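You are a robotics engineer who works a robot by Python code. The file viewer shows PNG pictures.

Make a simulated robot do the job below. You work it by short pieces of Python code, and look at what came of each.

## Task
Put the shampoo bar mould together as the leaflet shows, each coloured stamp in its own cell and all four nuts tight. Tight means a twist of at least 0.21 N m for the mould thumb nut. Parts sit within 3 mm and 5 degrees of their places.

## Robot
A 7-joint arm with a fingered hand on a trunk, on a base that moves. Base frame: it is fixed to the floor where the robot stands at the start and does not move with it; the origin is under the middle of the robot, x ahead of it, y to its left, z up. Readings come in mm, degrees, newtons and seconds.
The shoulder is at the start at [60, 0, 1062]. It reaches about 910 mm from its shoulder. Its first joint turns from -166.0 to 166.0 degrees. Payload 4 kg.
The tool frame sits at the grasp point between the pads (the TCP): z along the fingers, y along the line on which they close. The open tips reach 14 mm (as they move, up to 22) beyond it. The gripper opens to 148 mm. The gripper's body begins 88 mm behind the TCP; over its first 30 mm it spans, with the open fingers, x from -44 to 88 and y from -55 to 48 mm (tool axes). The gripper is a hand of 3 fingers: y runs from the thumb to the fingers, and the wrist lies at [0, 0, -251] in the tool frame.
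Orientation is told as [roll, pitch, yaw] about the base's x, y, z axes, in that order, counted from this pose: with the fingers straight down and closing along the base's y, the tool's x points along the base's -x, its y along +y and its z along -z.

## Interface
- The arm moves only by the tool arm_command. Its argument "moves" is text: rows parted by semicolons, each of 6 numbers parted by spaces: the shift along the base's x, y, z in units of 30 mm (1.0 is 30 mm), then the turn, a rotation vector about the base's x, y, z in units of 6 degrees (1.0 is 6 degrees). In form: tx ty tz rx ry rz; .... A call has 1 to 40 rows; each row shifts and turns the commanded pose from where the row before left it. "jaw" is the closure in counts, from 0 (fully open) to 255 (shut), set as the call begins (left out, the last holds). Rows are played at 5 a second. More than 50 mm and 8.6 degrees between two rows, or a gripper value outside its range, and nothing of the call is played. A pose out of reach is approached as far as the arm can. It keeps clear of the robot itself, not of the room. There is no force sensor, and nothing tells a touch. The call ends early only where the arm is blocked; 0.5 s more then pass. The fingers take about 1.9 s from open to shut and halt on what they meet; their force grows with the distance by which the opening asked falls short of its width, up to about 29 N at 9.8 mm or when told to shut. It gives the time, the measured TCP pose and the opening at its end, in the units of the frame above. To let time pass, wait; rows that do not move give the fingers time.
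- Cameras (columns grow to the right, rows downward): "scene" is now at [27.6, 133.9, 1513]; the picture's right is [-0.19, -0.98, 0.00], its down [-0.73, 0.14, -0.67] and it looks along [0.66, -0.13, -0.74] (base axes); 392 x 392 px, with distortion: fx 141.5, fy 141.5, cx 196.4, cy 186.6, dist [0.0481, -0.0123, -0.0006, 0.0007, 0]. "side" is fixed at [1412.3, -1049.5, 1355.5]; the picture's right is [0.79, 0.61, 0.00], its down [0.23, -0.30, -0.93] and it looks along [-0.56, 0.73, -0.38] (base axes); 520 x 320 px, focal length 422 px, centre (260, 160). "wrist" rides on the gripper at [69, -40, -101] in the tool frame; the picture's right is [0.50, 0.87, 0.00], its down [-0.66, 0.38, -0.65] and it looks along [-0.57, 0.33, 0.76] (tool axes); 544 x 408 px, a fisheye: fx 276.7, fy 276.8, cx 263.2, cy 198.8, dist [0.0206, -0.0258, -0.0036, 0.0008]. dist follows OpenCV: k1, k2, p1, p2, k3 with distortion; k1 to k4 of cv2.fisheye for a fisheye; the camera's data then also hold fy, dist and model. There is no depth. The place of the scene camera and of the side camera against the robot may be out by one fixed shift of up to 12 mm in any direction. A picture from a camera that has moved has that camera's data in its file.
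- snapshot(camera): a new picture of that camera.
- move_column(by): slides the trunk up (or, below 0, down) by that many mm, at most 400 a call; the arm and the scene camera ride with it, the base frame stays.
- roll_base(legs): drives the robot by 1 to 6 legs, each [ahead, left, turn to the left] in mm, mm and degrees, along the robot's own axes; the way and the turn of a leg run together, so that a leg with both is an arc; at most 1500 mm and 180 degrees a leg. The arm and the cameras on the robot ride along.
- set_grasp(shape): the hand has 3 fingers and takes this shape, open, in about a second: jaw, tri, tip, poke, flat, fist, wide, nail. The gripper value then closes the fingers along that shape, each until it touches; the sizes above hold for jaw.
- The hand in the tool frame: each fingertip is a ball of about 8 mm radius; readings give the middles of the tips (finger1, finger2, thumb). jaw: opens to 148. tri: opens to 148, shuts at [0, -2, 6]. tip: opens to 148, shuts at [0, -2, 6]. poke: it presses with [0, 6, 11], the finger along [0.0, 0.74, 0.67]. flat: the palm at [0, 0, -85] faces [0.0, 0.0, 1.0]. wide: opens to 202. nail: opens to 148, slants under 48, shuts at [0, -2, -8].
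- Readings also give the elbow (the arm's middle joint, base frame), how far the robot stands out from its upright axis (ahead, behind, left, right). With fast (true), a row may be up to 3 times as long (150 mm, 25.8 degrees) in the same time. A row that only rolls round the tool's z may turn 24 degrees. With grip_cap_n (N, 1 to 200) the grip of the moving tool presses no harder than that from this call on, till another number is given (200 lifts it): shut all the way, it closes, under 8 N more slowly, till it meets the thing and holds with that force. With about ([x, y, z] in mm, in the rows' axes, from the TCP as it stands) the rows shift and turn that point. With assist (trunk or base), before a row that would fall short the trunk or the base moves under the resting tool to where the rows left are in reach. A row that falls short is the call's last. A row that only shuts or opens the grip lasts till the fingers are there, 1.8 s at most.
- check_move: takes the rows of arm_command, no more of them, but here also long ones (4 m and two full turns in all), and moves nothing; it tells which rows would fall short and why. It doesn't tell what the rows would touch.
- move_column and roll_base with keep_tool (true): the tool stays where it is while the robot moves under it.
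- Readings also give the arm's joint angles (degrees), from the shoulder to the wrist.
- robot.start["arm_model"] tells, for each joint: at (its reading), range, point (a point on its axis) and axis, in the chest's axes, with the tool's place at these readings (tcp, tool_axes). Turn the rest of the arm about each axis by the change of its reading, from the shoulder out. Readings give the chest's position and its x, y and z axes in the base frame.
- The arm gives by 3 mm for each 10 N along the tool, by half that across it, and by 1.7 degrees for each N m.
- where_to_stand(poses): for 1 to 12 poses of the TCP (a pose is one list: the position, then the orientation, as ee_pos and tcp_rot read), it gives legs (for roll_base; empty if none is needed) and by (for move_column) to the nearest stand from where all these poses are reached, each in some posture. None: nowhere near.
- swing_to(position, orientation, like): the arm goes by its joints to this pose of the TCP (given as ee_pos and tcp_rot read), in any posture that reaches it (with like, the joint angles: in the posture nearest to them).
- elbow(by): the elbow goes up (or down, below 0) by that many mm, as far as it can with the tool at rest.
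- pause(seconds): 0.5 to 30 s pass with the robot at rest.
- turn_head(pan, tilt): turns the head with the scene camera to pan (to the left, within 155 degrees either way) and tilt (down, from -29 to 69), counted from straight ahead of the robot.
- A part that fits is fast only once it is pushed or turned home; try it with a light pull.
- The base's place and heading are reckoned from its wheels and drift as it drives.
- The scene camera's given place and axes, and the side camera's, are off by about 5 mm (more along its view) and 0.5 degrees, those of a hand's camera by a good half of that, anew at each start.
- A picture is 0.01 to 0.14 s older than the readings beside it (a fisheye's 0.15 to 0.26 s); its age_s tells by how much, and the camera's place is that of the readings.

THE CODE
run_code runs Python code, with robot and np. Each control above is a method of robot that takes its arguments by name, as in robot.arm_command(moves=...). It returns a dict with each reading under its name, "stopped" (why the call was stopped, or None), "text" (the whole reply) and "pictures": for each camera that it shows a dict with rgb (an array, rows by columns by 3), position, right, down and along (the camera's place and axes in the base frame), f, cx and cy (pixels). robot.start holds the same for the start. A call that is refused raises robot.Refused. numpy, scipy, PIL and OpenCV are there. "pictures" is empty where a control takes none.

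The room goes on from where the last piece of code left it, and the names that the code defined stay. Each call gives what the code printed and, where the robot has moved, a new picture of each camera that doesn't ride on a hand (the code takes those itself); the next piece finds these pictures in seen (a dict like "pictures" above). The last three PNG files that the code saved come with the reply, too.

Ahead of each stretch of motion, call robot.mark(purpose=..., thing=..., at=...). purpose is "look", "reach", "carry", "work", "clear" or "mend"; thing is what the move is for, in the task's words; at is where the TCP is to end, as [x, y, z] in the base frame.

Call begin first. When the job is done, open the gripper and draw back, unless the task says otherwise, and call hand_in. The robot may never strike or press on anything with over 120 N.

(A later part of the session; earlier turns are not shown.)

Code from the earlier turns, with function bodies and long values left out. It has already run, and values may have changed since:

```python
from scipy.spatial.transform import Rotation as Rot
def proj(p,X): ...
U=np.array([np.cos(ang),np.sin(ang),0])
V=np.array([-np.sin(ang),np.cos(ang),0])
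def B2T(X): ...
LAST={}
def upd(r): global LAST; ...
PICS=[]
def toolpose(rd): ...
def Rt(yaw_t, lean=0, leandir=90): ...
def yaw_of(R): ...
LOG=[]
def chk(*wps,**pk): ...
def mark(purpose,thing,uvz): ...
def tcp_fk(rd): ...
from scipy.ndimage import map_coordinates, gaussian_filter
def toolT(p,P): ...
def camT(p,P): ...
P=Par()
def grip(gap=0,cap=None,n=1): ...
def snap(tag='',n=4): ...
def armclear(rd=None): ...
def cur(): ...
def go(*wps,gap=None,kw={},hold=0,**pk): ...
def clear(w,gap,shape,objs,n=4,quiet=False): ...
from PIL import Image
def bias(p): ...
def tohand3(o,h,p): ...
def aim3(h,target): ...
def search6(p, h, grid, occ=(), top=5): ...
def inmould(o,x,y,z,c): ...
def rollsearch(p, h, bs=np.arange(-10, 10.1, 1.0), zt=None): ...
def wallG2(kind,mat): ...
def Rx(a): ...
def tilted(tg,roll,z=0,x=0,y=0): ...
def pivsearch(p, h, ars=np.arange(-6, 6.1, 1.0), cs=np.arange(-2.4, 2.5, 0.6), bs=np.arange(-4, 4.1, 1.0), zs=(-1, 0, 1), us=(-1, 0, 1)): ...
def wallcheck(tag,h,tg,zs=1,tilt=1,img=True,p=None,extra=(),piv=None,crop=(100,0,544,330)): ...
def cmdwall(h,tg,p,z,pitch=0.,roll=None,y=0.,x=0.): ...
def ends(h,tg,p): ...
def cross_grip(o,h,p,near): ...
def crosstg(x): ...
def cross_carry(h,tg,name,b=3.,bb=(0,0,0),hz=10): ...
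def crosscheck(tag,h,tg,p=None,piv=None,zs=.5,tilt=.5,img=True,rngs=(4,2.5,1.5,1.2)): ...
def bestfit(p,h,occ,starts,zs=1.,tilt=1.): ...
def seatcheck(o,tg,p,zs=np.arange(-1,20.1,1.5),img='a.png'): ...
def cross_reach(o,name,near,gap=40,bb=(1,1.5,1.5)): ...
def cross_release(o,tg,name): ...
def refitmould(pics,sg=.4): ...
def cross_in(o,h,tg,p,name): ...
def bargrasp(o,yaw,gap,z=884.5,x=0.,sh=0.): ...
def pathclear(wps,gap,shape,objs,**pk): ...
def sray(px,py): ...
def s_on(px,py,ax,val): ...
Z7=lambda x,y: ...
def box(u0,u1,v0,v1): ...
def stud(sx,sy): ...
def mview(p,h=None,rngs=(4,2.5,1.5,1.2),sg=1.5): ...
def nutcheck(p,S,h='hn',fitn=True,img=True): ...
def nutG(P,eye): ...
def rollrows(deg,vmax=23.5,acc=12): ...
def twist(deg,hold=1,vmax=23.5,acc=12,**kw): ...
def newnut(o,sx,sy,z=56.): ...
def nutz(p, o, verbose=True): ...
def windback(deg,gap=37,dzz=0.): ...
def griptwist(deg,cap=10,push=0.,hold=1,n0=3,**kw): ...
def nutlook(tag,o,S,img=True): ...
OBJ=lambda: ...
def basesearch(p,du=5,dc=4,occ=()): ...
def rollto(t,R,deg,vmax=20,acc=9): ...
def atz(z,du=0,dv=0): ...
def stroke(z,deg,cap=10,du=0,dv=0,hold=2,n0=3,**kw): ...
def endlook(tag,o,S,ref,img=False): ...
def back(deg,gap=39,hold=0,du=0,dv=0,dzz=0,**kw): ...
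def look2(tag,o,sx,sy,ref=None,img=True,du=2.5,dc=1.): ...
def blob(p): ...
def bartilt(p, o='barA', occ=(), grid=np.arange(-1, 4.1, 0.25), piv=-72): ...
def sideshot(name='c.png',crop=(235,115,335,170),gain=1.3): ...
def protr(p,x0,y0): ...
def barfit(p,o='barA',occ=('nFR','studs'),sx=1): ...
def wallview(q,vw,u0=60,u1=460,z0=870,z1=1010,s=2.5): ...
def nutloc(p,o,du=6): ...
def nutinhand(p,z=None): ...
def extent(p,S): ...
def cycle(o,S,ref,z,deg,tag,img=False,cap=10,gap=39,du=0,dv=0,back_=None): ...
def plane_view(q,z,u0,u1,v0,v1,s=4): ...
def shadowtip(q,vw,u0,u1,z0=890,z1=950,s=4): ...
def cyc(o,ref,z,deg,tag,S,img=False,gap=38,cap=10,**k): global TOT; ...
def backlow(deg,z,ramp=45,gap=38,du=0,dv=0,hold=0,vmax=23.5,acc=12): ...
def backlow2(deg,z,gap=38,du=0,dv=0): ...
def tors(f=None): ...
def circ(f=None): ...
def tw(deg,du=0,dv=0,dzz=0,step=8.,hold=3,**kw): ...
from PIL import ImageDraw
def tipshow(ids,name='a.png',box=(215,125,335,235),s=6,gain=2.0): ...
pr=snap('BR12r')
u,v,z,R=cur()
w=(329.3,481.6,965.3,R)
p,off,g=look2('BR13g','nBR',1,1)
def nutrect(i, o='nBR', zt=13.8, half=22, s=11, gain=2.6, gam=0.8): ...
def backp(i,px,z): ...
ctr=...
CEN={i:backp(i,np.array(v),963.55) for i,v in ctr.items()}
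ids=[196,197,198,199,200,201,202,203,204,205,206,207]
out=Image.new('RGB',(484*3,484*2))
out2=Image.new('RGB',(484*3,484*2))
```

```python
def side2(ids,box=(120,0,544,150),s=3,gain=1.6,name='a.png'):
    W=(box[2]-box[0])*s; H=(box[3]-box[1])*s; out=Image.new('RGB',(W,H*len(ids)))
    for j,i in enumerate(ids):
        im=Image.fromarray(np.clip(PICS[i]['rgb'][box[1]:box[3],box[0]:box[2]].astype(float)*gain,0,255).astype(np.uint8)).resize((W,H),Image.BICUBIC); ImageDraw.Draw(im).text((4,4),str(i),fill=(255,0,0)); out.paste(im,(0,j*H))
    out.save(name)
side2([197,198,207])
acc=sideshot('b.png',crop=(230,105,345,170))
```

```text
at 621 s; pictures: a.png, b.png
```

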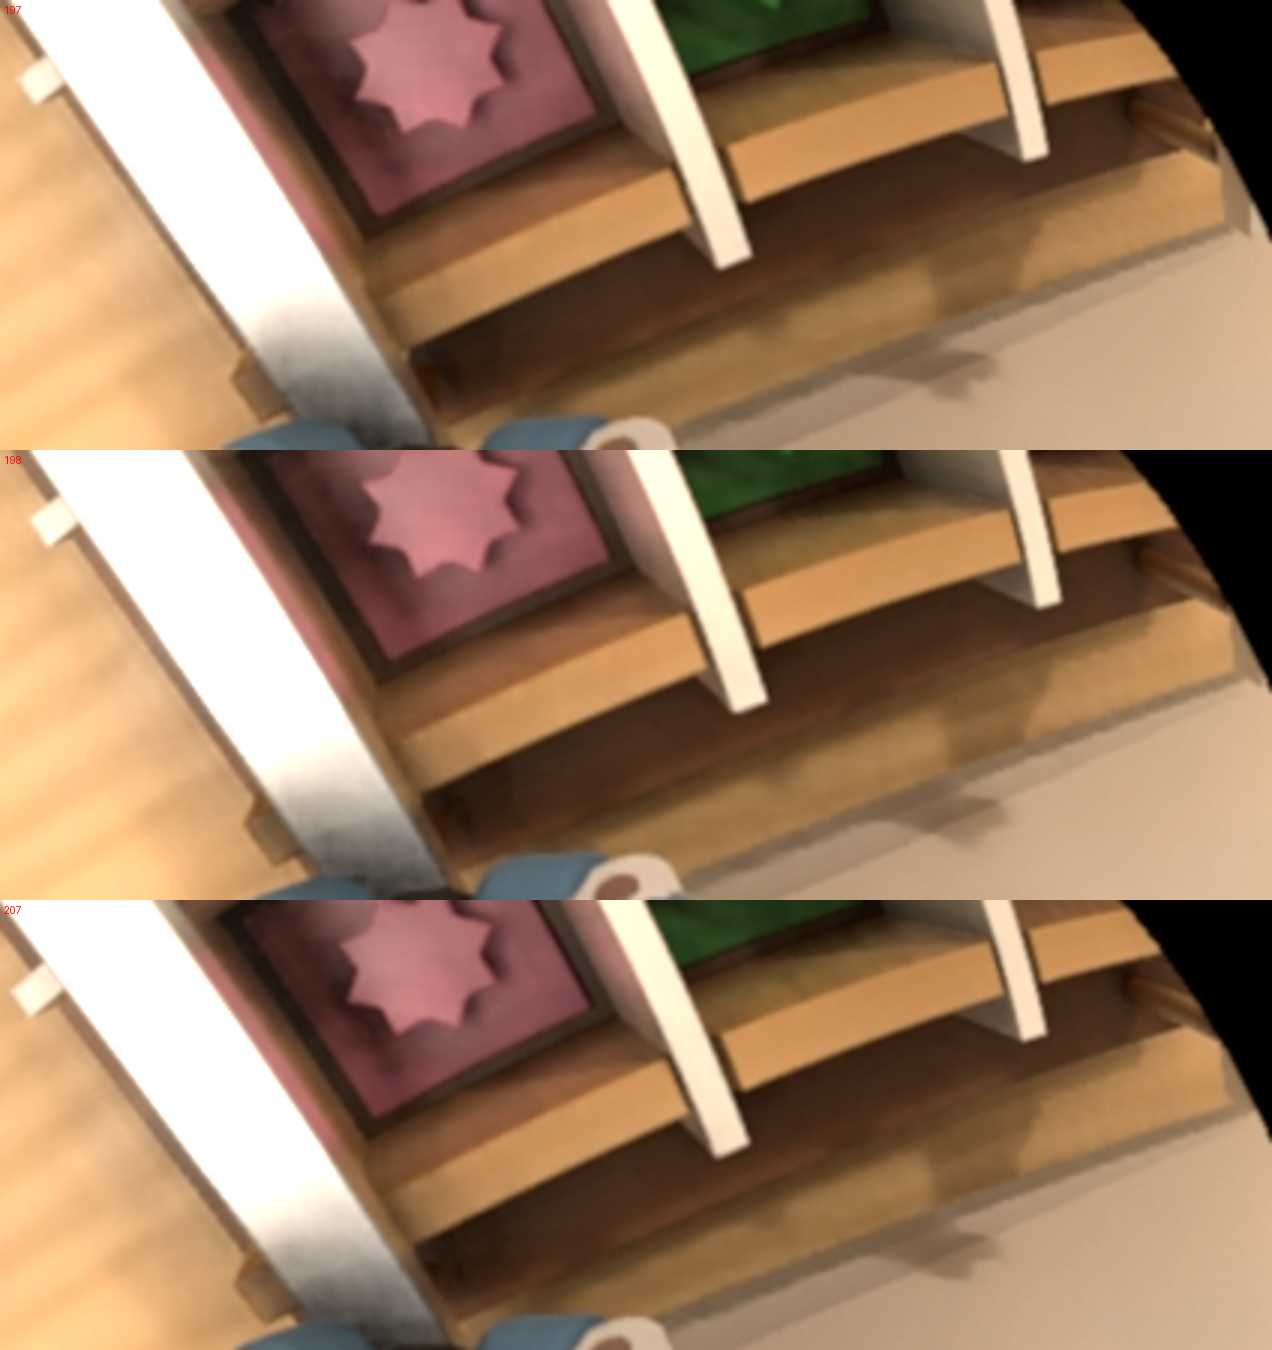

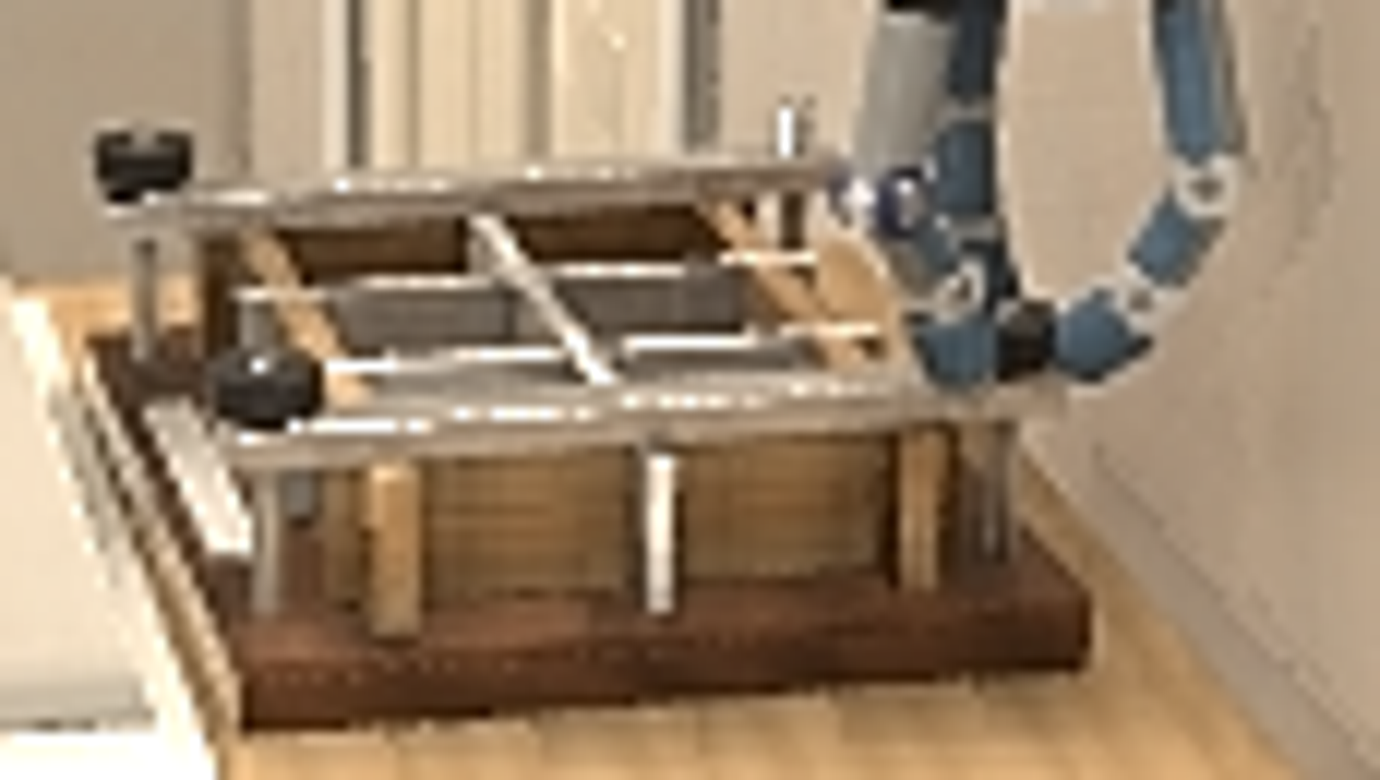

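```python
def errs(c,r):
    e=B2T(r['ee_pos'])-B2T(c[0]); er=np.degrees(Rot.from_matrix(toolpose(r)[1]@c[1].T).as_rotvec()); f=tcp_fk(r); ef=B2T(f[0])-B2T(c[0]); erf=np.degrees(Rot.from_matrix(f[1]@c[1].T).as_rotvec())
    return e,np.array([er@U,er@V,er[2]]),ef,np.array([erf@U,erf@V,erf[2]])
for i,(c,r) in enumerate(LOG):
    e,er,ef,erf=errs(c,r)
    if np.abs(e).max()>3.2 or np.abs(er).max()>.62 or i>=236 or i in(187,188,189,190,191,192):
        print(i,'t%.0f'%r['t'],B2T(c[0]).round(0),'y%.0f'%yaw_of(c[1]),'e',e.round(1),er.round(2),'| fk',ef.round(1),erf.round(2),'q7',r['joint angles'][6],'g',r['finger_gap'])
```

```text
1 t14 [728. 176. 903.] y-45 e [0.6 1.8 6.6] [ 1.2  -0.5   0.11] | fk [1.4 2.  7.3] [ 1.2  -0.55  0.07] q7 -108.9 g 42.4
8 t25 [732. 186. 906.] y-50 e [-0.1 -0.1  3.3] [ 0.13 -0.15  0.03] | fk [-0.2 -0.1  3.1] [ 0.12 -0.22 -0.07] q7 -102.9 g 22.7
20 t53 [825. 155. 925.] y-86 e [-0.7 -3.7  0.3] [ 0.09  0.11 -0.07] | fk [-0.2 -3.   0.9] [ 0.14  0.19 -0.18] q7 -77.9 g 36.9
58 t137 [784. 408. 942.] y-87 e [ 3.9 -1.4 -0.5] [-0.09 -0.11  0.16] | fk [ 2.8 -1.3 -0.4] [-0.16 -0.12  0.23] q7 -39.1 g 34.0
82 t189 [254. 406. 934.] y-90 e [ 0.1 -1.   3.5] [ 0.14  0.1  -0.22] | fk [ 1.3 -0.5  2.3] [ 0.14  0.03 -0.24] q7 18.9 g 10.2
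160 t358 [366. 404. 943.] y-180 e [0.2 0.  5.4] [0.1 0.7 0.2] | fk [ 1.2 -0.8  6.5] [0.13 0.68 0.01] q7 67.6 g 48.6
171 t378 [352. 309. 967.] y-77 e [-0.8 -0.6  3.6] [ 0.22 -0.05  0.1 ] | fk [ 1. -0.  3.] [ 0.21  0.03 -0.03] q7 -23.3 g 26.3
187 t438 [357. 311. 968.] y-168 e [-0.1  0.1 -0.2] [ 0.   0.  -0.1] | fk [0.3 0.  1.1] [ 0.05  0.03 -0.05] q7 53.2 g 26.6
188 t440 [357. 311. 968.] y136 e [ 0.5  0.1 -0.6] [-0.07 -0.07  0.3 ] | fk [ 1.  -0.2  0.7] [ 0.03 -0.04  0.28] q7 102.4 g 26.7
189 t442 [357. 311. 968.] y80 e [ 2.6 -2.1  0.2] [0.  0.  0.1] | fk [ 2.8 -0.8  0.9] [ 0.11 -0.13  0.2 ] q7 153.3 g 27.3
190 t445 [357. 311. 968.] y-95 e [ 2.6 -0.7  0.3] [ 0.3  -0.02  0.5 ] | fk [ 3.4 -0.4  1.4] [0.32 0.   0.38] q7 -10.5 g 26.7
191 t447 [357. 311. 968.] y-95 e [ 1.2 -0.8 -1.2] [ 0.1  -0.01  0.1 ] | fk [ 1.1 -0.7  0.6] [ 0.26 -0.01  0.12] q7 -10.1 g 42.3
192 t449 [357. 419. 976.] y-150 e [-0.6 -1.3 -2.3] [ 0.24 -0.21 -0.2 ] | fk [ 0.4 -0.8  1.4] [ 0.28 -0.28 -0.21] q7 44.7 g 42.3
193 t451 [357. 419. 964.] y-150 e [-0.3  0.9  9. ] [ 1.44 -0.09 -0.11] | fk [ 0.9 -0.5  6.8] [ 1.25 -0.17 -0.16] q7 44.3 g 43.3
215 t519 [140. 289. 968.] y102 e [4.3 2.  0.9] [ 0.04 -0.2  -0.6 ] | fk [4.5 1.9 1.3] [ 0.05 -0.33 -0.73] q7 162.7 g 27.1
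216 t521 [134. 282. 968.] y102 e [3.3 1.9 0.8] [ 0.02 -0.1  -0.6 ] | fk [3.2 1.8 1.3] [ 0.06 -0.23 -0.69] q7 163.4 g 26.9
236 t584 [334. 475. 970.] y60 e [-1.  -0.9 -0.8] [0.1  0.17 0.2 ] | fk [-0.4 -1.1 -0.5] [-0.02  0.01  0.25] q7 -147.3 g 37.3
237 t588 [334. 475. 969.] y-145 e [ 0.4 -0.1 -1.6] [ 0.11 -0.16  0.1 ] | fk [-0.8  1.1 -1. ] [ 0.12 -0.02 -0.  ] q7 50.9 g 24.9
238 t592 [334. 475. 967.] y-2 e [ 1.2  0.4 -0.6] [-0.09  0.3   0.3 ] | fk [ 1.1 -1.  -0. ] [-0.1   0.27  0.34] q7 -87.4 g 36.5
239 t595 [334. 475. 967.] y-58 e [ 1.4  0.2 -0.8] [ 0.06  0.28 -0.  ] | fk [-0.7 -1.4  0.9] [0.16 0.33 0.19] q7 -34.4 g 25.2
240 t598 [334. 476. 966.] y-2 e [0.2 0.8 1.2] [-0.19  0.21  0.1 ] | fk [ 0.8 -1.4  1.1] [-0.29  0.19  0.11] q7 -87.5 g 36.3
241 t601 [334. 476. 966.] y-58 e [ 1.9 -1.2  0.8] [0.  0.  0.2] | fk [ 1.5 -1.9  0.1] [ 0.02 -0.07  0.1 ] q7 -33.4 g 19.8
242 t604 [334. 476. 964.] y-5 e [-0.1 -1.9 -1.8] [-0.1   0.01 -0.1 ] | fk [-0.2 -1.7 -0.3] [-0.06  0.16 -0.12] q7 -84.6 g 38.0
243 t606 [334. 476. 964.] y-5 e [-0.1 -0.1  1.7] [-0.01 -0.1  -0.1 ] | fk [ 0.6 -1.5  0.7] [-0.04 -0.01 -0.08] q7 -84.6 g 16.8
244 t608 [334. 476. 964.] y-35 e [ 2.  -0.4  1. ] [-0.22  0.03  0.  ] | fk [ 1.2 -1.   0.1] [-0.09  0.05 -0.13] q7 -55.5 g 16.9
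245 t610 [336. 476. 964.] y-58 e [ 3.2 -2.2  0.8] [-0.35  0.37 -0.2 ] | fk [ 1.7 -1.2  0. ] [-0.29  0.41 -0.22] q7 -33.5 g 15.7
246 t613 [336. 476. 964.] y-58 e [ 1.  -0.1 -0.7] [-0.02  0.22  0.1 ] | fk [ 1.9 -0.6  0.4] [-0.12  0.15  0.05] q7 -33.5 g 42.5
247 t614 [329. 481. 964.] y-58 e [-0.3 -2.6  0.7] [-0.02  0.22  0.1 ] | fk [ 1.1 -1.8  1.6] [-0.14  0.15  0.16] q7 -32.0 g 42.4
248 t615 [329. 481. 964.] y-58 e [-0.4 -1.3  1.6] [0.06 0.28 0.1 ] | fk [ 1.3 -1.2  1.9] [-0.07  0.15  0.09] q7 -31.9 g 23.7
249 t617 [335. 472. 964.] y-58 e [-0.9 -0.4  0.6] [-0.02  0.22  0.1 ] | fk [ 0.8 -1.1  1.1] [-0.03  0.19  0.05] q7 -33.9 g 21.5
250 t618 [335. 472. 964.] y-58 e [-0.6 -0.7  0.5] [-0.02  0.22  0.1 ] | fk [ 1.2 -1.1  1.2] [-0.03  0.1   0.18] q7 -34.0 g 37.0
251 t619 [329. 482. 965.] y-58 e [ 1.1 -1.5  0.4] [-0.11  0.17 -0.  ] | fk [ 2.1 -1.7  0.1] [-0.22  0.12  0.02] q7 -31.8 g 36.9
252 t621 [329. 482. 965.] y-58 e [-0.3 -1.5  1.9] [-0.02  0.22  0.1 ] | fk [ 1.5 -1.6  1.8] [-0.14  0.12  0.1 ] q7 -31.7 g 19.2
at 621 s; pictures: none, as the robot has not moved
```

```python
SF=stud(1,-1); print(SF)
u,v,z,R=cur()
wps=[(u,v-1,992,R),(SF[0]-1,SF[1]+60,996,Rt(-150)),(SF[0]-1,SF[1]+.5,986,Rt(-183))]
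pathclear(wps,38,'jaw',['nFR','barA','nFL'])
for y in (-183,-195,-210,-225,-240,-255,-270):
    print(y,clear((SF[0]-1,SF[1]+.5,966.5,y),38,'jaw',[],quiet=True)[:3])
chk(*wps)
```

```text
[336.31 291.05 899.52]
19 rows; path clear [(8.0, 'WALL', 'f1.0', [329.0, 481.0, 974.0]), (9.4, 'barA', 'f2.2', [329.0, 481.0, 974.0]), (9.5, 'nFR', 'f1.2', [335.0, 304.0, 988.0]), (12.4, 'rib', 'f1.0', [335.0, 292.0, 986.0]), (30.7, 'leaftop', 'body-160', [335.0, 292.0, 986.0])]
-183 [(6.7, 'rib', 'f1.0'), (9.3, 'rib', 'f1.1'), (11.9, 'rib', 'f1.0')]
-195 [(10.0, 'rib', 'f1.0'), (13.0, 'rib', 'f1.1'), (13.3, 'rib', 'f1.0')]
-210 [(21.9, 'rib', 'f1.0'), (23.2, 'rib', 'f1.1'), (23.7, 'rib', 'f1.0')]
-225 [(28.3, 'leaftop', 'body-200'), (33.1, 'rib', 'f1.2'), (34.8, 'rib', 'f1.2')]
-240 [(28.2, 'leaftop', 'body-200'), (37.9, 'leaf', 'body-110'), (38.4, 'rib', 'body-95')]
-255 [(28.1, 'leaftop', 'body-200'), (31.9, 'rib', 'f0.2'), (32.0, 'rib', 'f0.2')]
-270 [(23.1, 'rib', 'f0.2'), (25.3, 'rib', 'f0.1'), (26.3, 'rib', 'f0.2')]
at 621 s; pictures: scene, side
```

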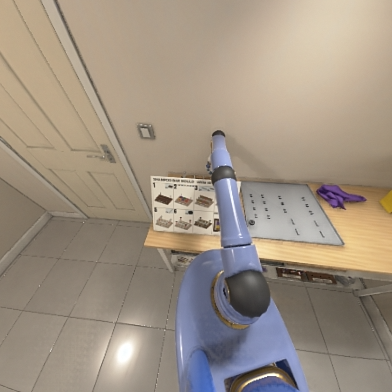

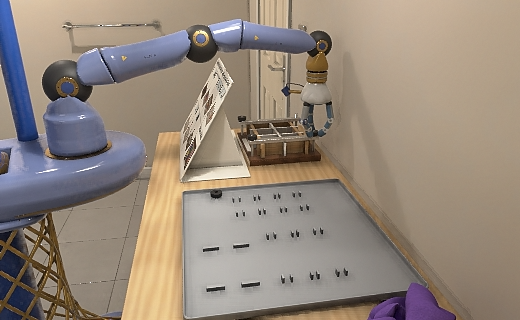

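```python
mark('clear','thumb nut 3 (back right)',(u,v-1,992))
grip(38,n=2)
pB=snap('BR13r')
wps=[(u,v-1,992,R),(SF[0]-1,SF[1]+60,996,Rt(-150)),(SF[0]-1,SF[1]+.8,984,Rt(-186))]
mark('reach','thumb nut 1 (front right)',(SF[0]-1,SF[1]+.8,966.5))
go(*wps,hold=2)
p,off,g=look2('FR over','nFR',1,-1,du=4,dc=1.5); print(circ(),stud(1,-1)); armclear()
```

```text
t 622.0 cmd [329.3 481.6 965.3] yaw -58.0 err [-0.7 -1.  -0.9] [-0.02  0.22  0.1 ] gap 36.7 q [4.2, 71.0, -25.0, 29.6, 23.9, 82.1, -31.7]  
   tips [[23.3, 13.2, 6.0], [-22.6, 13.3, 5.8], [-0.1, -26.4, 5.7]]
  pic 208 BR13r n 5 track err [ 0.5 -0.9 -0.1] [-0.07  0.15  0.1 ]
t 626.5 cmd [335.3 291.8 984. ] yaw 174.0 err [-0.1 -1.8  0. ] [0.11 0.09 0.  ] gap 36.6 q [-32.7, 43.7, -57.6, 102.4, 43.0, 58.9, 71.1]  
  pic 209 FR over n 5 track err [ 0.5 -2.2  0.9] [ 0.05  0.08 -0.04]
   base [235.33 383.66   1.77] score 0.63
   nFR pic 209: gap to bar 0.81  c 22.9  in-hand c -1.1  z in hand -33.64 score 0.64
   tcp-stud [-0.06 -3.2 ] z 984.22 [[22.6, 13.6, 6.1], [-22.6, 13.3, 5.8], [-0.1, -26.4, 5.7]]
centre [ 0.1 -0.1] r 26.3 turn [ 1.3 -0.5 -0.4] lateral [ 0.5 -0.2 -0.1] [337.18 291.98 899.52]
   elbow [ 237.   16. 1380.] axis distance to leaflet top: upper 311 fore 108 hand 62
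at 627 s; pictures: scene, side, a.png
```

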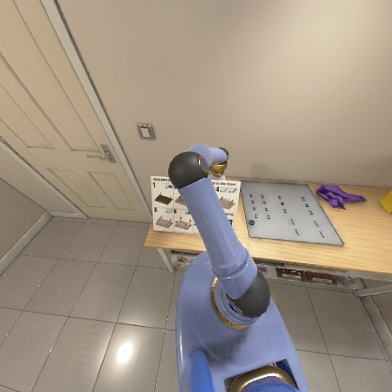

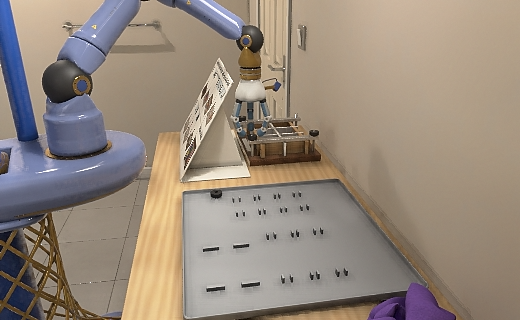

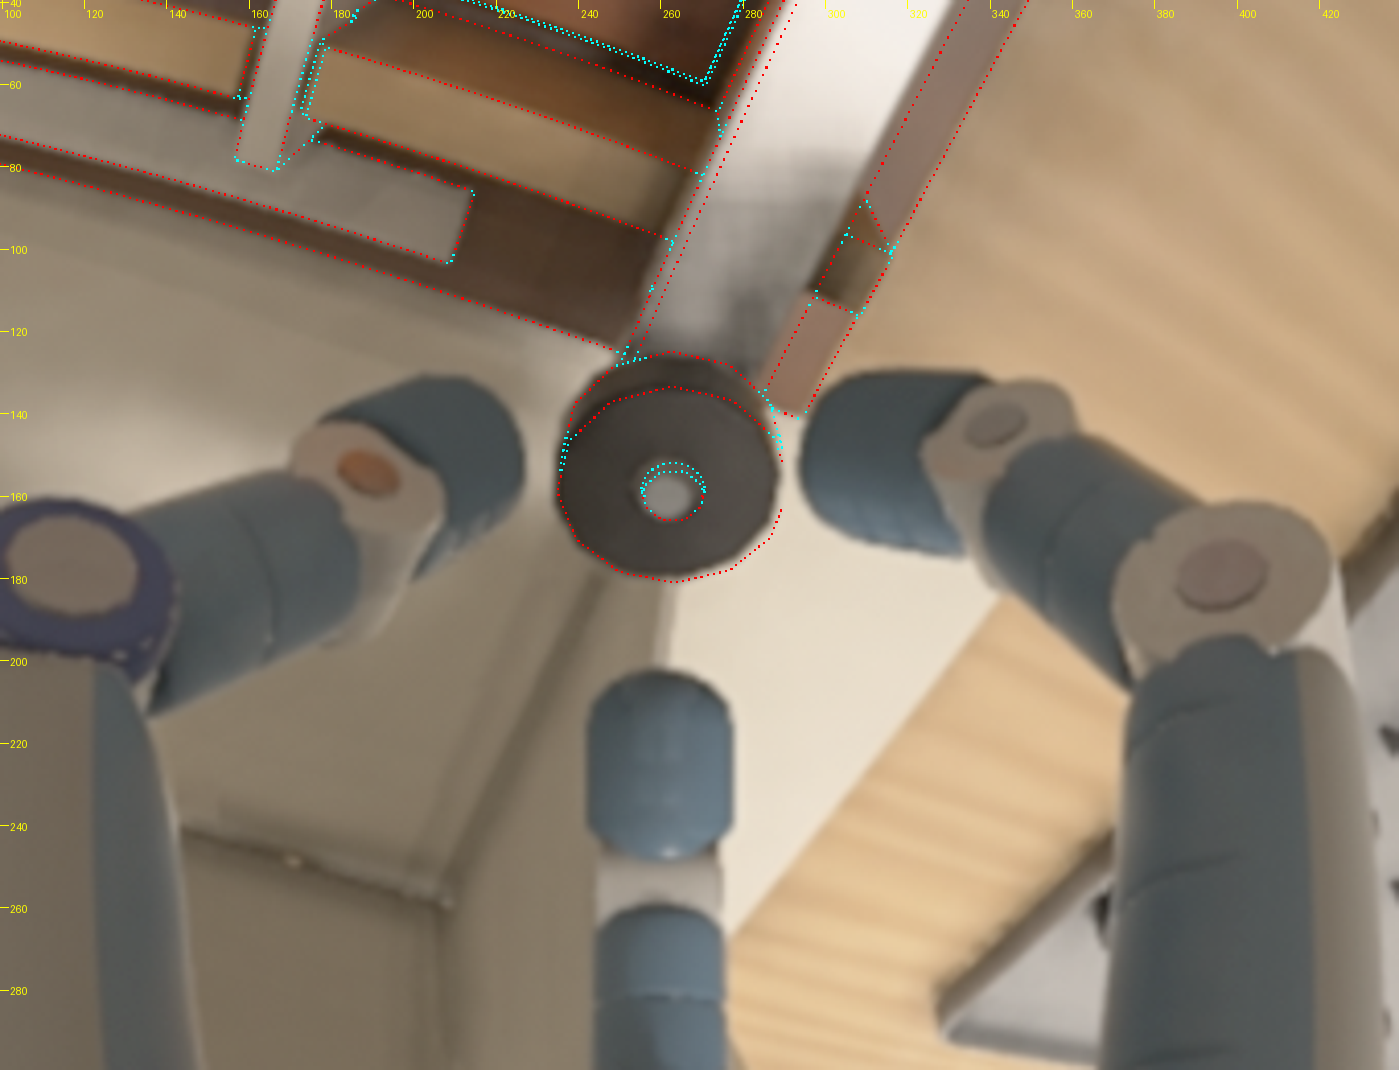

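```python
u,v,z,R=cur()
go((u-.3,v+2.8,976,R),(u-.3,v+2.8,966.0,R),hold=2,vmax=10,acc=5)
po=snap('FR open')
mark('work','thumb nut 1 (front right): tighten',cur()[:3])
grip(0,10,n=3)
p,off,g=look2('FRg','nFR',1,-1); print(circ(),stud(1,-1))
tipshow([po['id'],p['id']],name='b.png')
```

```text
t 627.8 cmd [335.  294.6 966. ] yaw 174.0 err [ 0.5 -0.   0.3] [0.11 0.09 0.  ] gap 36.6 q [-31.1, 45.6, -55.6, 102.1, 44.6, 57.3, 70.1]  
  pic 210 FR open n 5 track err [ 1.3 -0.6  0.8] [0.02 0.06 0.04]
t 629.2 cmd [335.  294.6 966. ] yaw 174.0 err [0.2 0.  0.1] [0.11 0.09 0.  ] gap 21.7 q [-31.1, 45.6, -55.6, 102.1, 44.6, 57.3, 70.2]  
   tips [[14.0, 7.8, 5.5], [-16.3, 9.2, 5.3], [0.3, -17.7, 4.3]]
  pic 211 FRg n 2 track err [ 1.1 -0.5  0.7] [ 0.02  0.06 -0.01]
   base [235.42 384.31   1.69] score 0.61
   nFR pic 211: gap to bar 1.01  c 23.1  in-hand c -0.9  z in hand -14.92 score 0.59
   tcp-stud [0.28 0.77] z 965.70 [[14.0, 7.8, 5.5], [-16.3, 9.2, 5.3], [0.3, -17.7, 4.3]]
centre [-1.6 -0.3] r 17.5 turn [-2.6 -2.7  6.1] lateral [-0.2  0.2  0.3] [337.14 292.47 899.52]
at 629 s; pictures: scene, side, a.png, b.png
```

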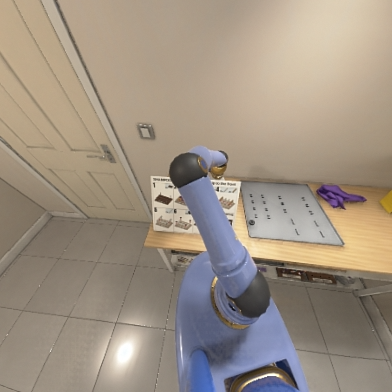

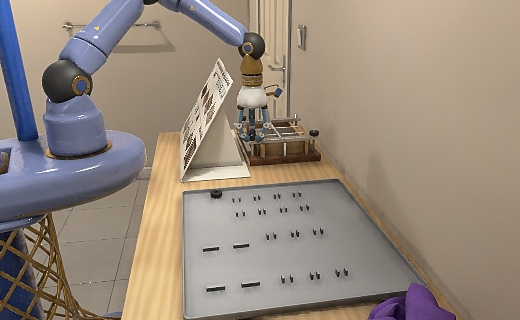

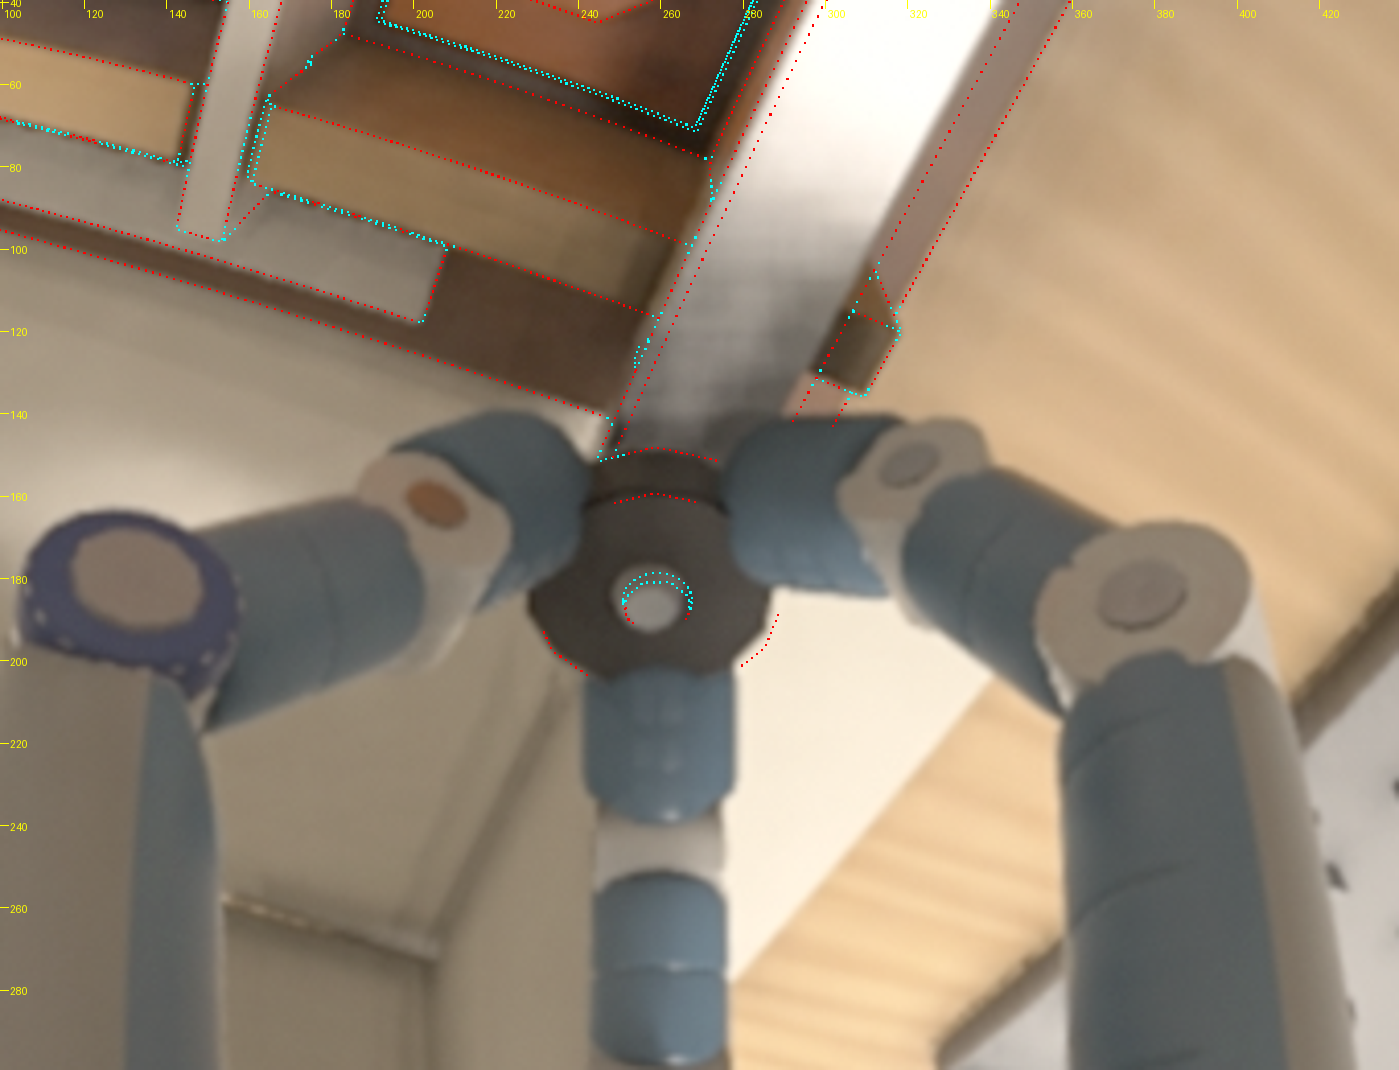

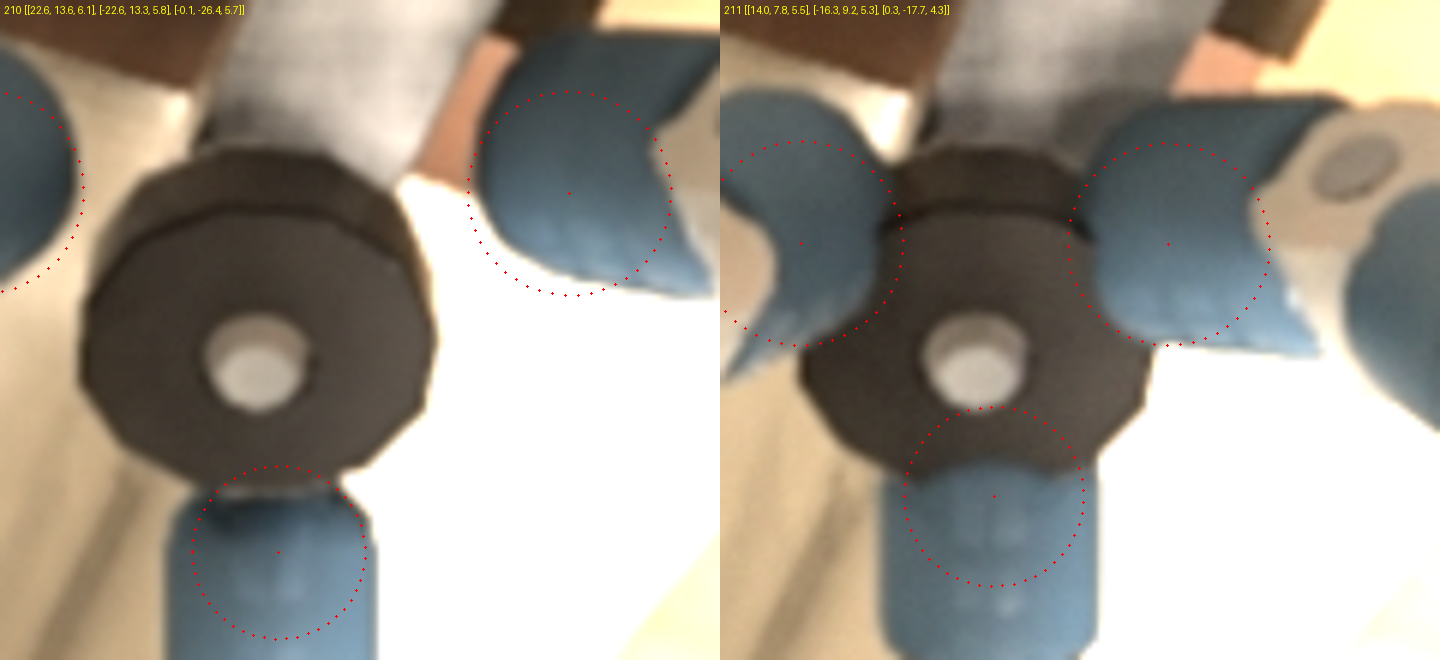

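```python
ids=[p['id']]
for k in range(2):
    r=upd(robot.pause(seconds=1.0)); print(r['t'],r['finger_gap'],r['fingertips'],circ())
    ids.append(snap('FR wait')['id'])
tipshow([po['id']]+ids,name='b.png')
print(r['text'])
```

```text
630.2 22.1 [[12.8, 8.1, 5.8], [-15.1, 8.5, 5.1], [0.3, -17.7, 4.3]] centre [-1.3 -1. ] r 16.8 turn [ 2.9 -4.5  5.4] lateral [0.6 0.2 0.3]
  pic 212 FR wait n 5 track err [ 1.2 -0.6  0.5] [-0.04  0.   -0.01]
631.2 22.1 [[12.8, 8.1, 5.8], [-15.1, 8.5, 5.1], [0.3, -17.7, 4.3]] centre [-1.3 -1. ] r 16.8 turn [ 2.9 -4.5  5.4] lateral [0.6 0.2 0.3]
  pic 213 FR wait n 4 track err [ 1.2 -0.6  0.5] [-0.04  0.   -0.01]
t: 631.2
ee_pos: [681.2, -130.0, 966.1]
tcp_rot: [0.0, 0.0, -138.7]
finger_gap: 22.1
shape: tri
fingertips: [[12.8, 8.1, 5.8], [-15.1, 8.5, 5.1], [0.3, -17.7, 4.3]]
joint angles: [-31.1, 45.7, -55.6, 102.1, 44.6, 57.3, 70.2]
elbow: [425.1, -262.4, 1369.2]
trunk travel left (down, up): [-585.0, 5.0]
robot x, y, heading: [393.0, -564.9, 64.2]
stands out: [629.0, 305.0, 324.0, 304.0]
chest position: [392.4, -571.3, 1150.3]
chest axes: [[0.4371, 0.8994, -0.0001], [-0.8994, 0.4371, -0.0001], [0.0, 0.0001, 1.0]]
head pan, tilt: [-11.0, 47.9]
at 631 s; pictures: scene, side, b.png
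```

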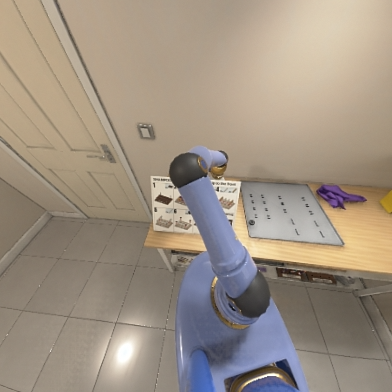

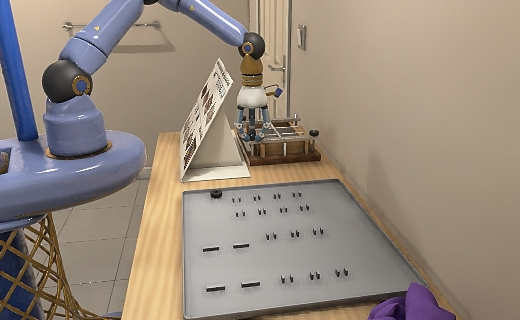

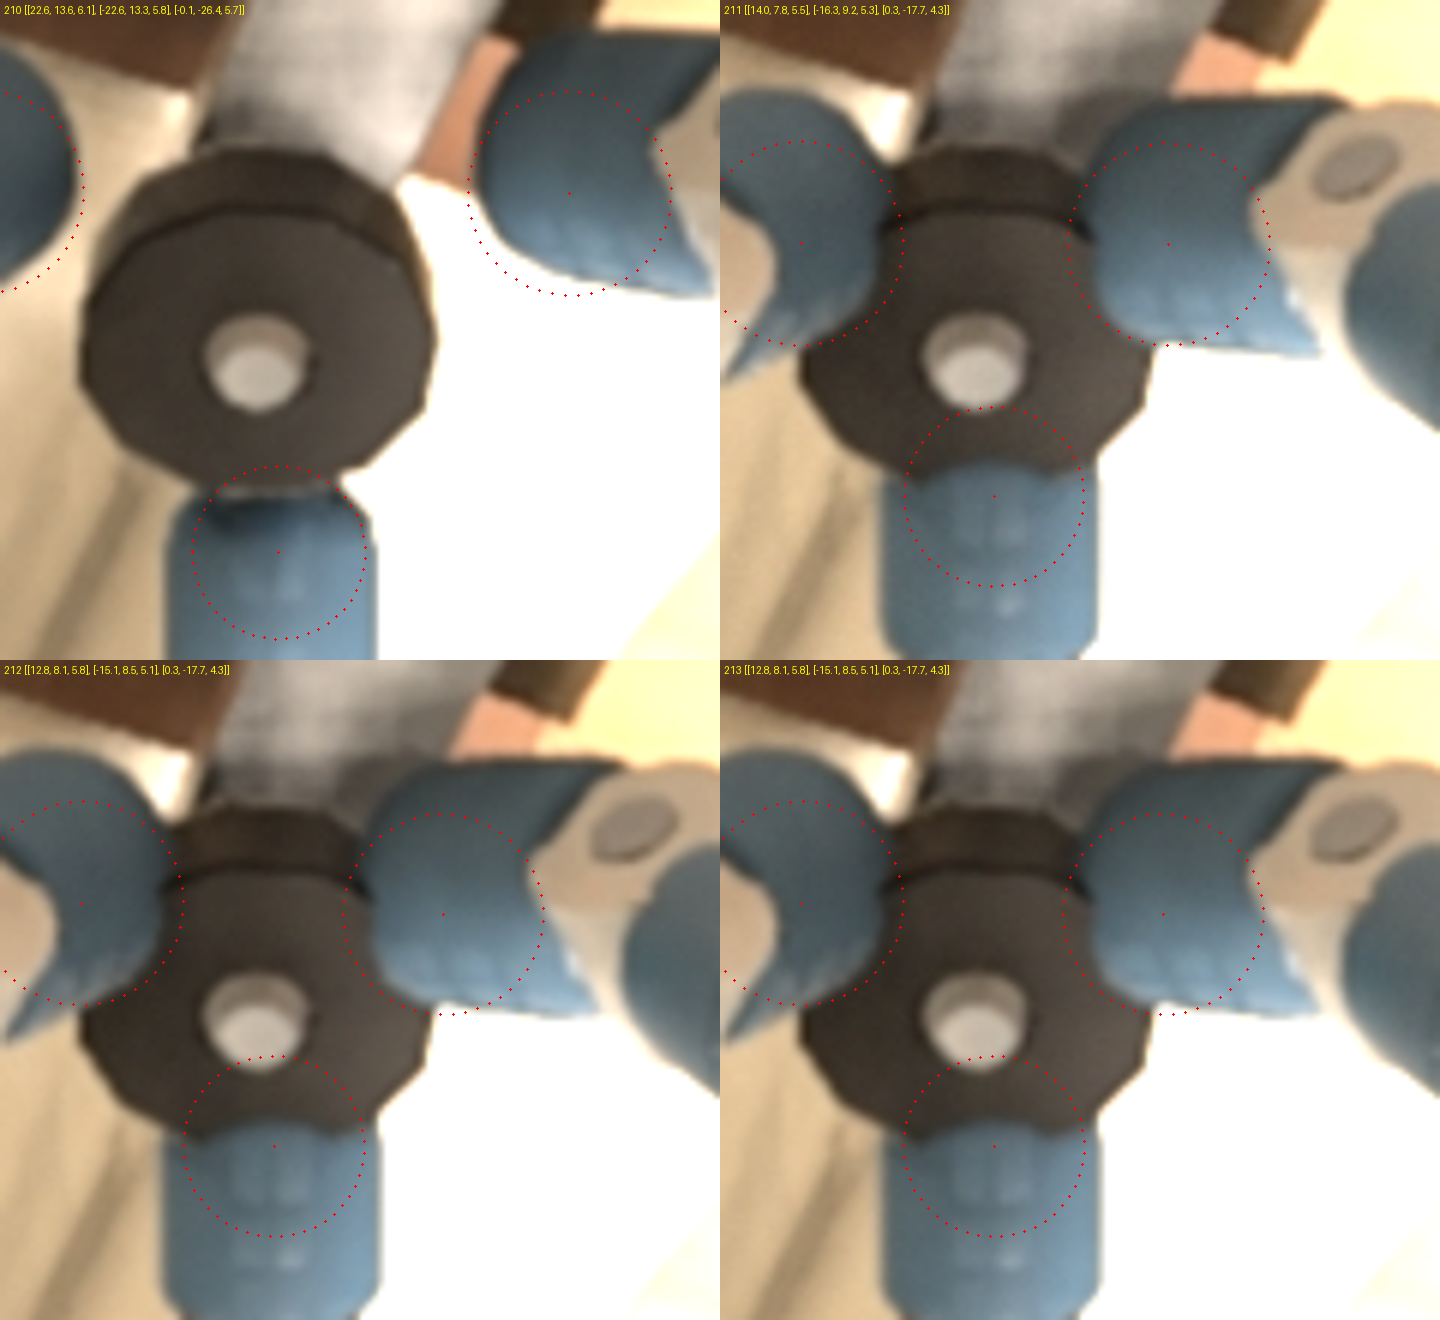

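```python
def phase(i,px=None,zt=963.55,show_=False):
    # centre and turn (mod 30, table axes) of the nut's top face from its outline against a bright ground
    from scipy.optimize import least_squares
    p=PICS[i]; cam=camT(p,P); g=p['rgb'].astype(float); lum=np.log(g.mean(2)+8)
    t,R=toolT(p,P); c0=backp(i,np.array(px),zt) if px is not None else t[:2]
    cd=(R@np.array([.866,-.5,0]))[:2]; a0=np.degrees(np.arctan2(cd[1],cd[0])); F=[(t+R@np.array(f))[:2] for f in p['rdfull']['fingertips']]
    c=np.array(c0,float)
    for it in range(3):
        A=np.arange(0,360,2.); rr=np.arange(11.5,18,.1); pts=[]
        for a in A:
            if abs((a-a0+180)%360-180)<78: continue
            d=np.array([np.cos(np.radians(a)),np.sin(np.radians(a))])
            if min(np.linalg.norm(c+14.6*d-f) for f in F)<8.5: continue
            uv=proj(cam,np.c_[c+rr[:,None]*d,np.full(len(rr),zt)]); v=map_coordinates(g.mean(2),[uv[:,1],uv[:,0]],order=3); dv=np.gradient(gaussian_filter(v,2)); k=dv.argmax()
            if 3<k<len(rr)-4 and dv[k]>1.2: w=np.clip(dv[k-3:k+4],0,None); pts.append(c+(rr[k-3:k+4]@w/w.sum())*d)
        pts=np.array(pts); best=None
        def res(x):
            d=pts-x[:2]; a=np.degrees(np.arctan2(d[:,1],d[:,0])); return np.linalg.norm(d,axis=1)*np.cos(np.radians((a-x[2])%30-15))-14.3*(1+x[3])
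        for c_ in range(0,30,5):
            s=least_squares(lambda x:np.r_[res(x),x[3]*20],[*c,c_,0],loss='soft_l1',f_scale=.1,x_scale=[1,1,10,.1])
            if best is None or s.cost<best.cost: best=s
        c=best.x[:2]
    ph=best.x[2]%30; yaw=yaw_of(p['cmd'][1])
    print('  pic %d: n %d vertex at %.1f (in hand %.1f) centre-tcp'%(i,len(pts),ph,(ph-yaw)%30),(c-t[:2]).round(2),'rms %.2f'%np.sqrt(np.mean(res(best.x)**2)),'scale %.3f'%best.x[3]); CEN[i]=c
    return ph
for i in (197,198,199,200,201,202,203,204,205,206,207,208): phase(i,ctr.get(i,(261,183)))
for i in (210,211,212,213): phase(i,(258,184))
tw(-12,step=7)
p=snap('FR t1'); print(circ(),LAST['fingertips']); phase(p['id'],(258,184))
tipshow([213,p['id']],name='b.png')
```

```text
pic 197: n 69 vertex at 11.1 (in hand 9.1) centre-tcp [1.31 1.87] rms 0.32 scale 0.027
  pic 198: n 60 vertex at 25.3 (in hand 23.3) centre-tcp [-1.41  1.73] rms 0.55 scale 0.029
  pic 199: n 82 vertex at 22.7 (in hand 27.7) centre-tcp [-0.77  1.14] rms 0.11 scale 0.024
  pic 200: n 63 vertex at 13.1 (in hand 18.1) centre-tcp [-1.41 -0.02] rms 0.54 scale 0.006
  pic 201: n 62 vertex at 24.3 (in hand 29.3) centre-tcp [-2.11  0.06] rms 0.65 scale 0.014
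  pic 202: n 73 vertex at 7.4 (in hand 5.4) centre-tcp [-7.94  7.47] rms 0.53 scale 0.007
  pic 203: n 96 vertex at 7.3 (in hand 5.3) centre-tcp [-7.23  5.38] rms 0.74 scale 0.018
  pic 204: n 59 vertex at 13.0 (in hand 11.0) centre-tcp [0.22 0.34] rms 0.45 scale 0.013
  pic 205: n 73 vertex at 15.6 (in hand 13.6) centre-tcp [-5.76  9.23] rms 0.37 scale 0.023
  pic 206: n 96 vertex at 15.8 (in hand 13.8) centre-tcp [-5.83 10.06] rms 0.55 scale 0.025
  pic 207: n 57 vertex at 17.0 (in hand 15.0) centre-tcp [-0.18  0.68] rms 0.65 scale 0.013
  pic 208: n 91 vertex at 16.7 (in hand 14.7) centre-tcp [ 0.08 -0.09] rms 0.16 scale 0.021
  pic 210: n 81 vertex at 2.7 (in hand 8.7) centre-tcp [-0.68 -2.08] rms 0.11 scale 0.021
  pic 211: n 64 vertex at 2.9 (in hand 8.9) centre-tcp [-0.97 -1.19] rms 0.48 scale 0.009
  pic 212: n 61 vertex at 2.6 (in hand 8.6) centre-tcp [-0.77 -1.75] rms 0.37 scale 0.015
  pic 213: n 61 vertex at 3.1 (in hand 9.1) centre-tcp [-0.79 -1.75] rms 0.37 scale 0.015
t 632.6 cmd [335.  294.6 966. ] yaw 162.0 err [ 0.7 -0.6 -0.3] [-0.06  0.13  0.1 ] gap 23.0 q [-32.3, 46.9, -57.6, 102.1, 46.5, 58.5, 80.9]  
  pic 214 FR t1 n 5 track err [ 1.  -1.5  0.1] [-0.17  0.12  0.07]
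centre [-0.7 -0.4] r 16.6 turn [-2.1 -6.9  3.4] lateral [-0.6 -1.3  0.3] [[14.0, 7.4, 4.8], [-14.0, 9.6, 5.5], [0.3, -17.0, 5.2]]
  pic 214: n 63 vertex at 0.9 (in hand 18.9) centre-tcp [-0.78 -1.53] rms 0.69 scale 0.010
at 633 s; pictures: scene, side, b.png
```

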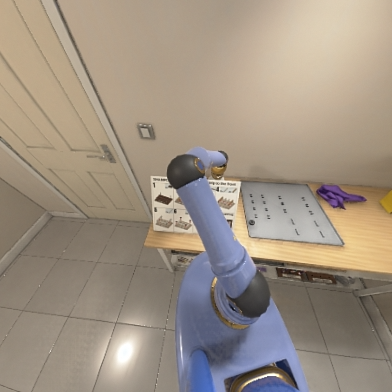

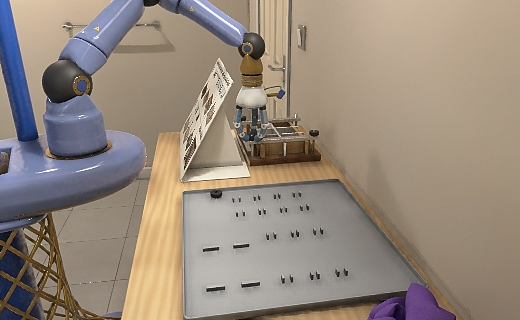

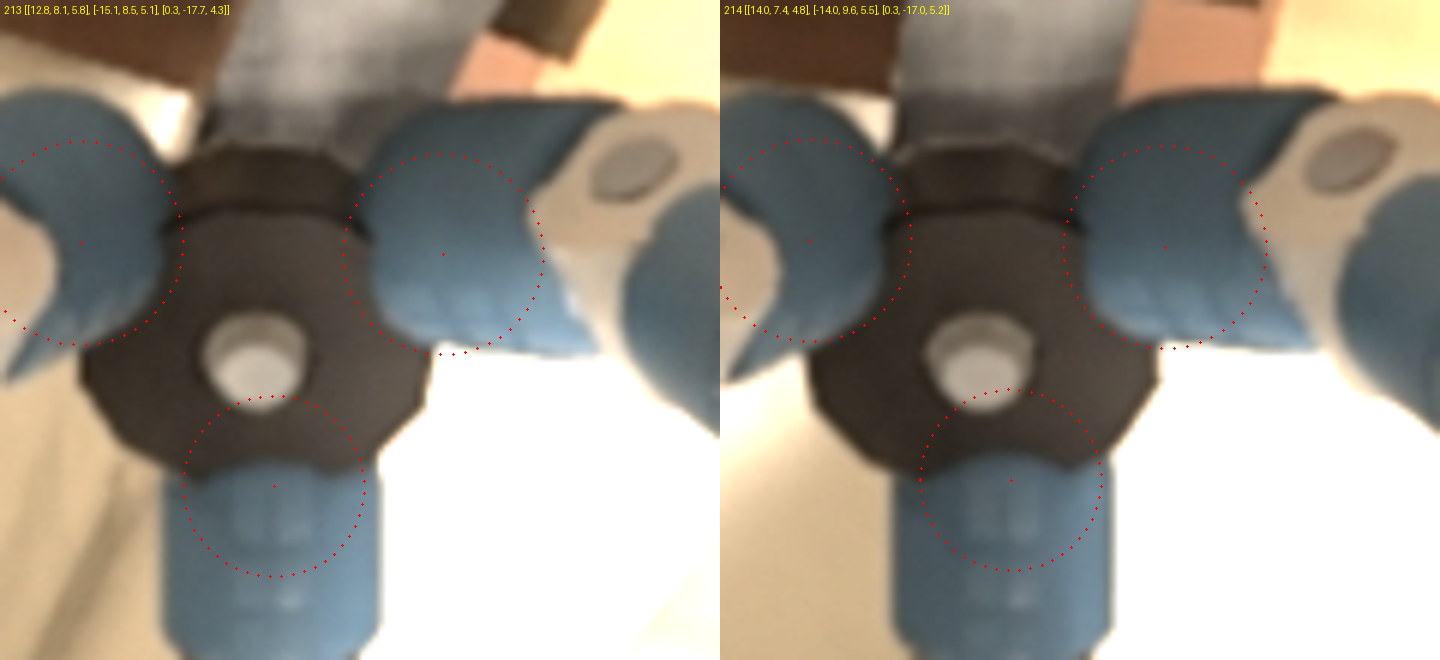

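```python
u,v,z,R=cur()
grip(38,n=2)
pr=snap('FR r1'); phase(pr['id'],(258,184))
go((u-.5,v-1.0,969.0,Rt(-190)),hold=0,vmax=8,acc=5)
grip(0,10,n=3)
p=snap('FR g2'); print(circ(),LAST['fingertips']); phase(p['id'],(260,181))
tipshow([pr['id'],p['id']],name='b.png')
```

```text
t 634.1 cmd [335.  294.6 966. ] yaw 162.0 err [ 0.5 -0.5 -0.3] [-0.13 -0.06 -0.2 ] gap 36.3 q [-32.3, 47.0, -57.7, 102.1, 46.5, 58.5, 81.0]  
   tips [[23.5, 12.8, 6.3], [-23.4, 12.9, 6.1], [-0.2, -26.4, 6.6]]
  pic 215 FR r1 n 5 track err [ 1.1 -1.4 -0. ] [-0.19  0.01 -0.13]
  pic 215: n 81 vertex at 2.4 (in hand 20.4) centre-tcp [-0.7  -1.25] rms 0.14 scale 0.017
t 635.0 cmd [334.5 293.6 969. ] yaw 170.0 err [-0.5 -0.4  0. ] [-0.1   0.02 -0.3 ] gap 37.0 q [-31.6, 45.6, -56.3, 102.0, 44.7, 57.9, 74.5]  
t 636.5 cmd [334.5 293.6 969. ] yaw 170.0 err [-1.2 -0.4 -0.2] [-0.2   0.04 -0.3 ] gap 23.0 q [-31.6, 45.7, -56.3, 102.0, 44.7, 57.9, 74.6]  
   tips [[17.2, 10.1, 5.8], [-18.0, 9.9, 5.4], [0.2, -18.3, 6.1]]
  pic 216 FR g2 n 5 track err [ 0.3 -0.7  0.3] [-0.16  0.03 -0.33]
centre [-0.4  1.3] r 19.6 turn [-3.4  4.1  1.6] lateral [0.1 0.4 0.2] [[17.2, 10.1, 5.8], [-18.0, 9.9, 5.4], [0.2, -18.3, 6.1]]
  pic 216: n 69 vertex at 2.9 (in hand 12.9) centre-tcp [ 0.58 -1.38] rms 0.06 scale 0.014
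at 637 s; pictures: scene, side, b.png
```

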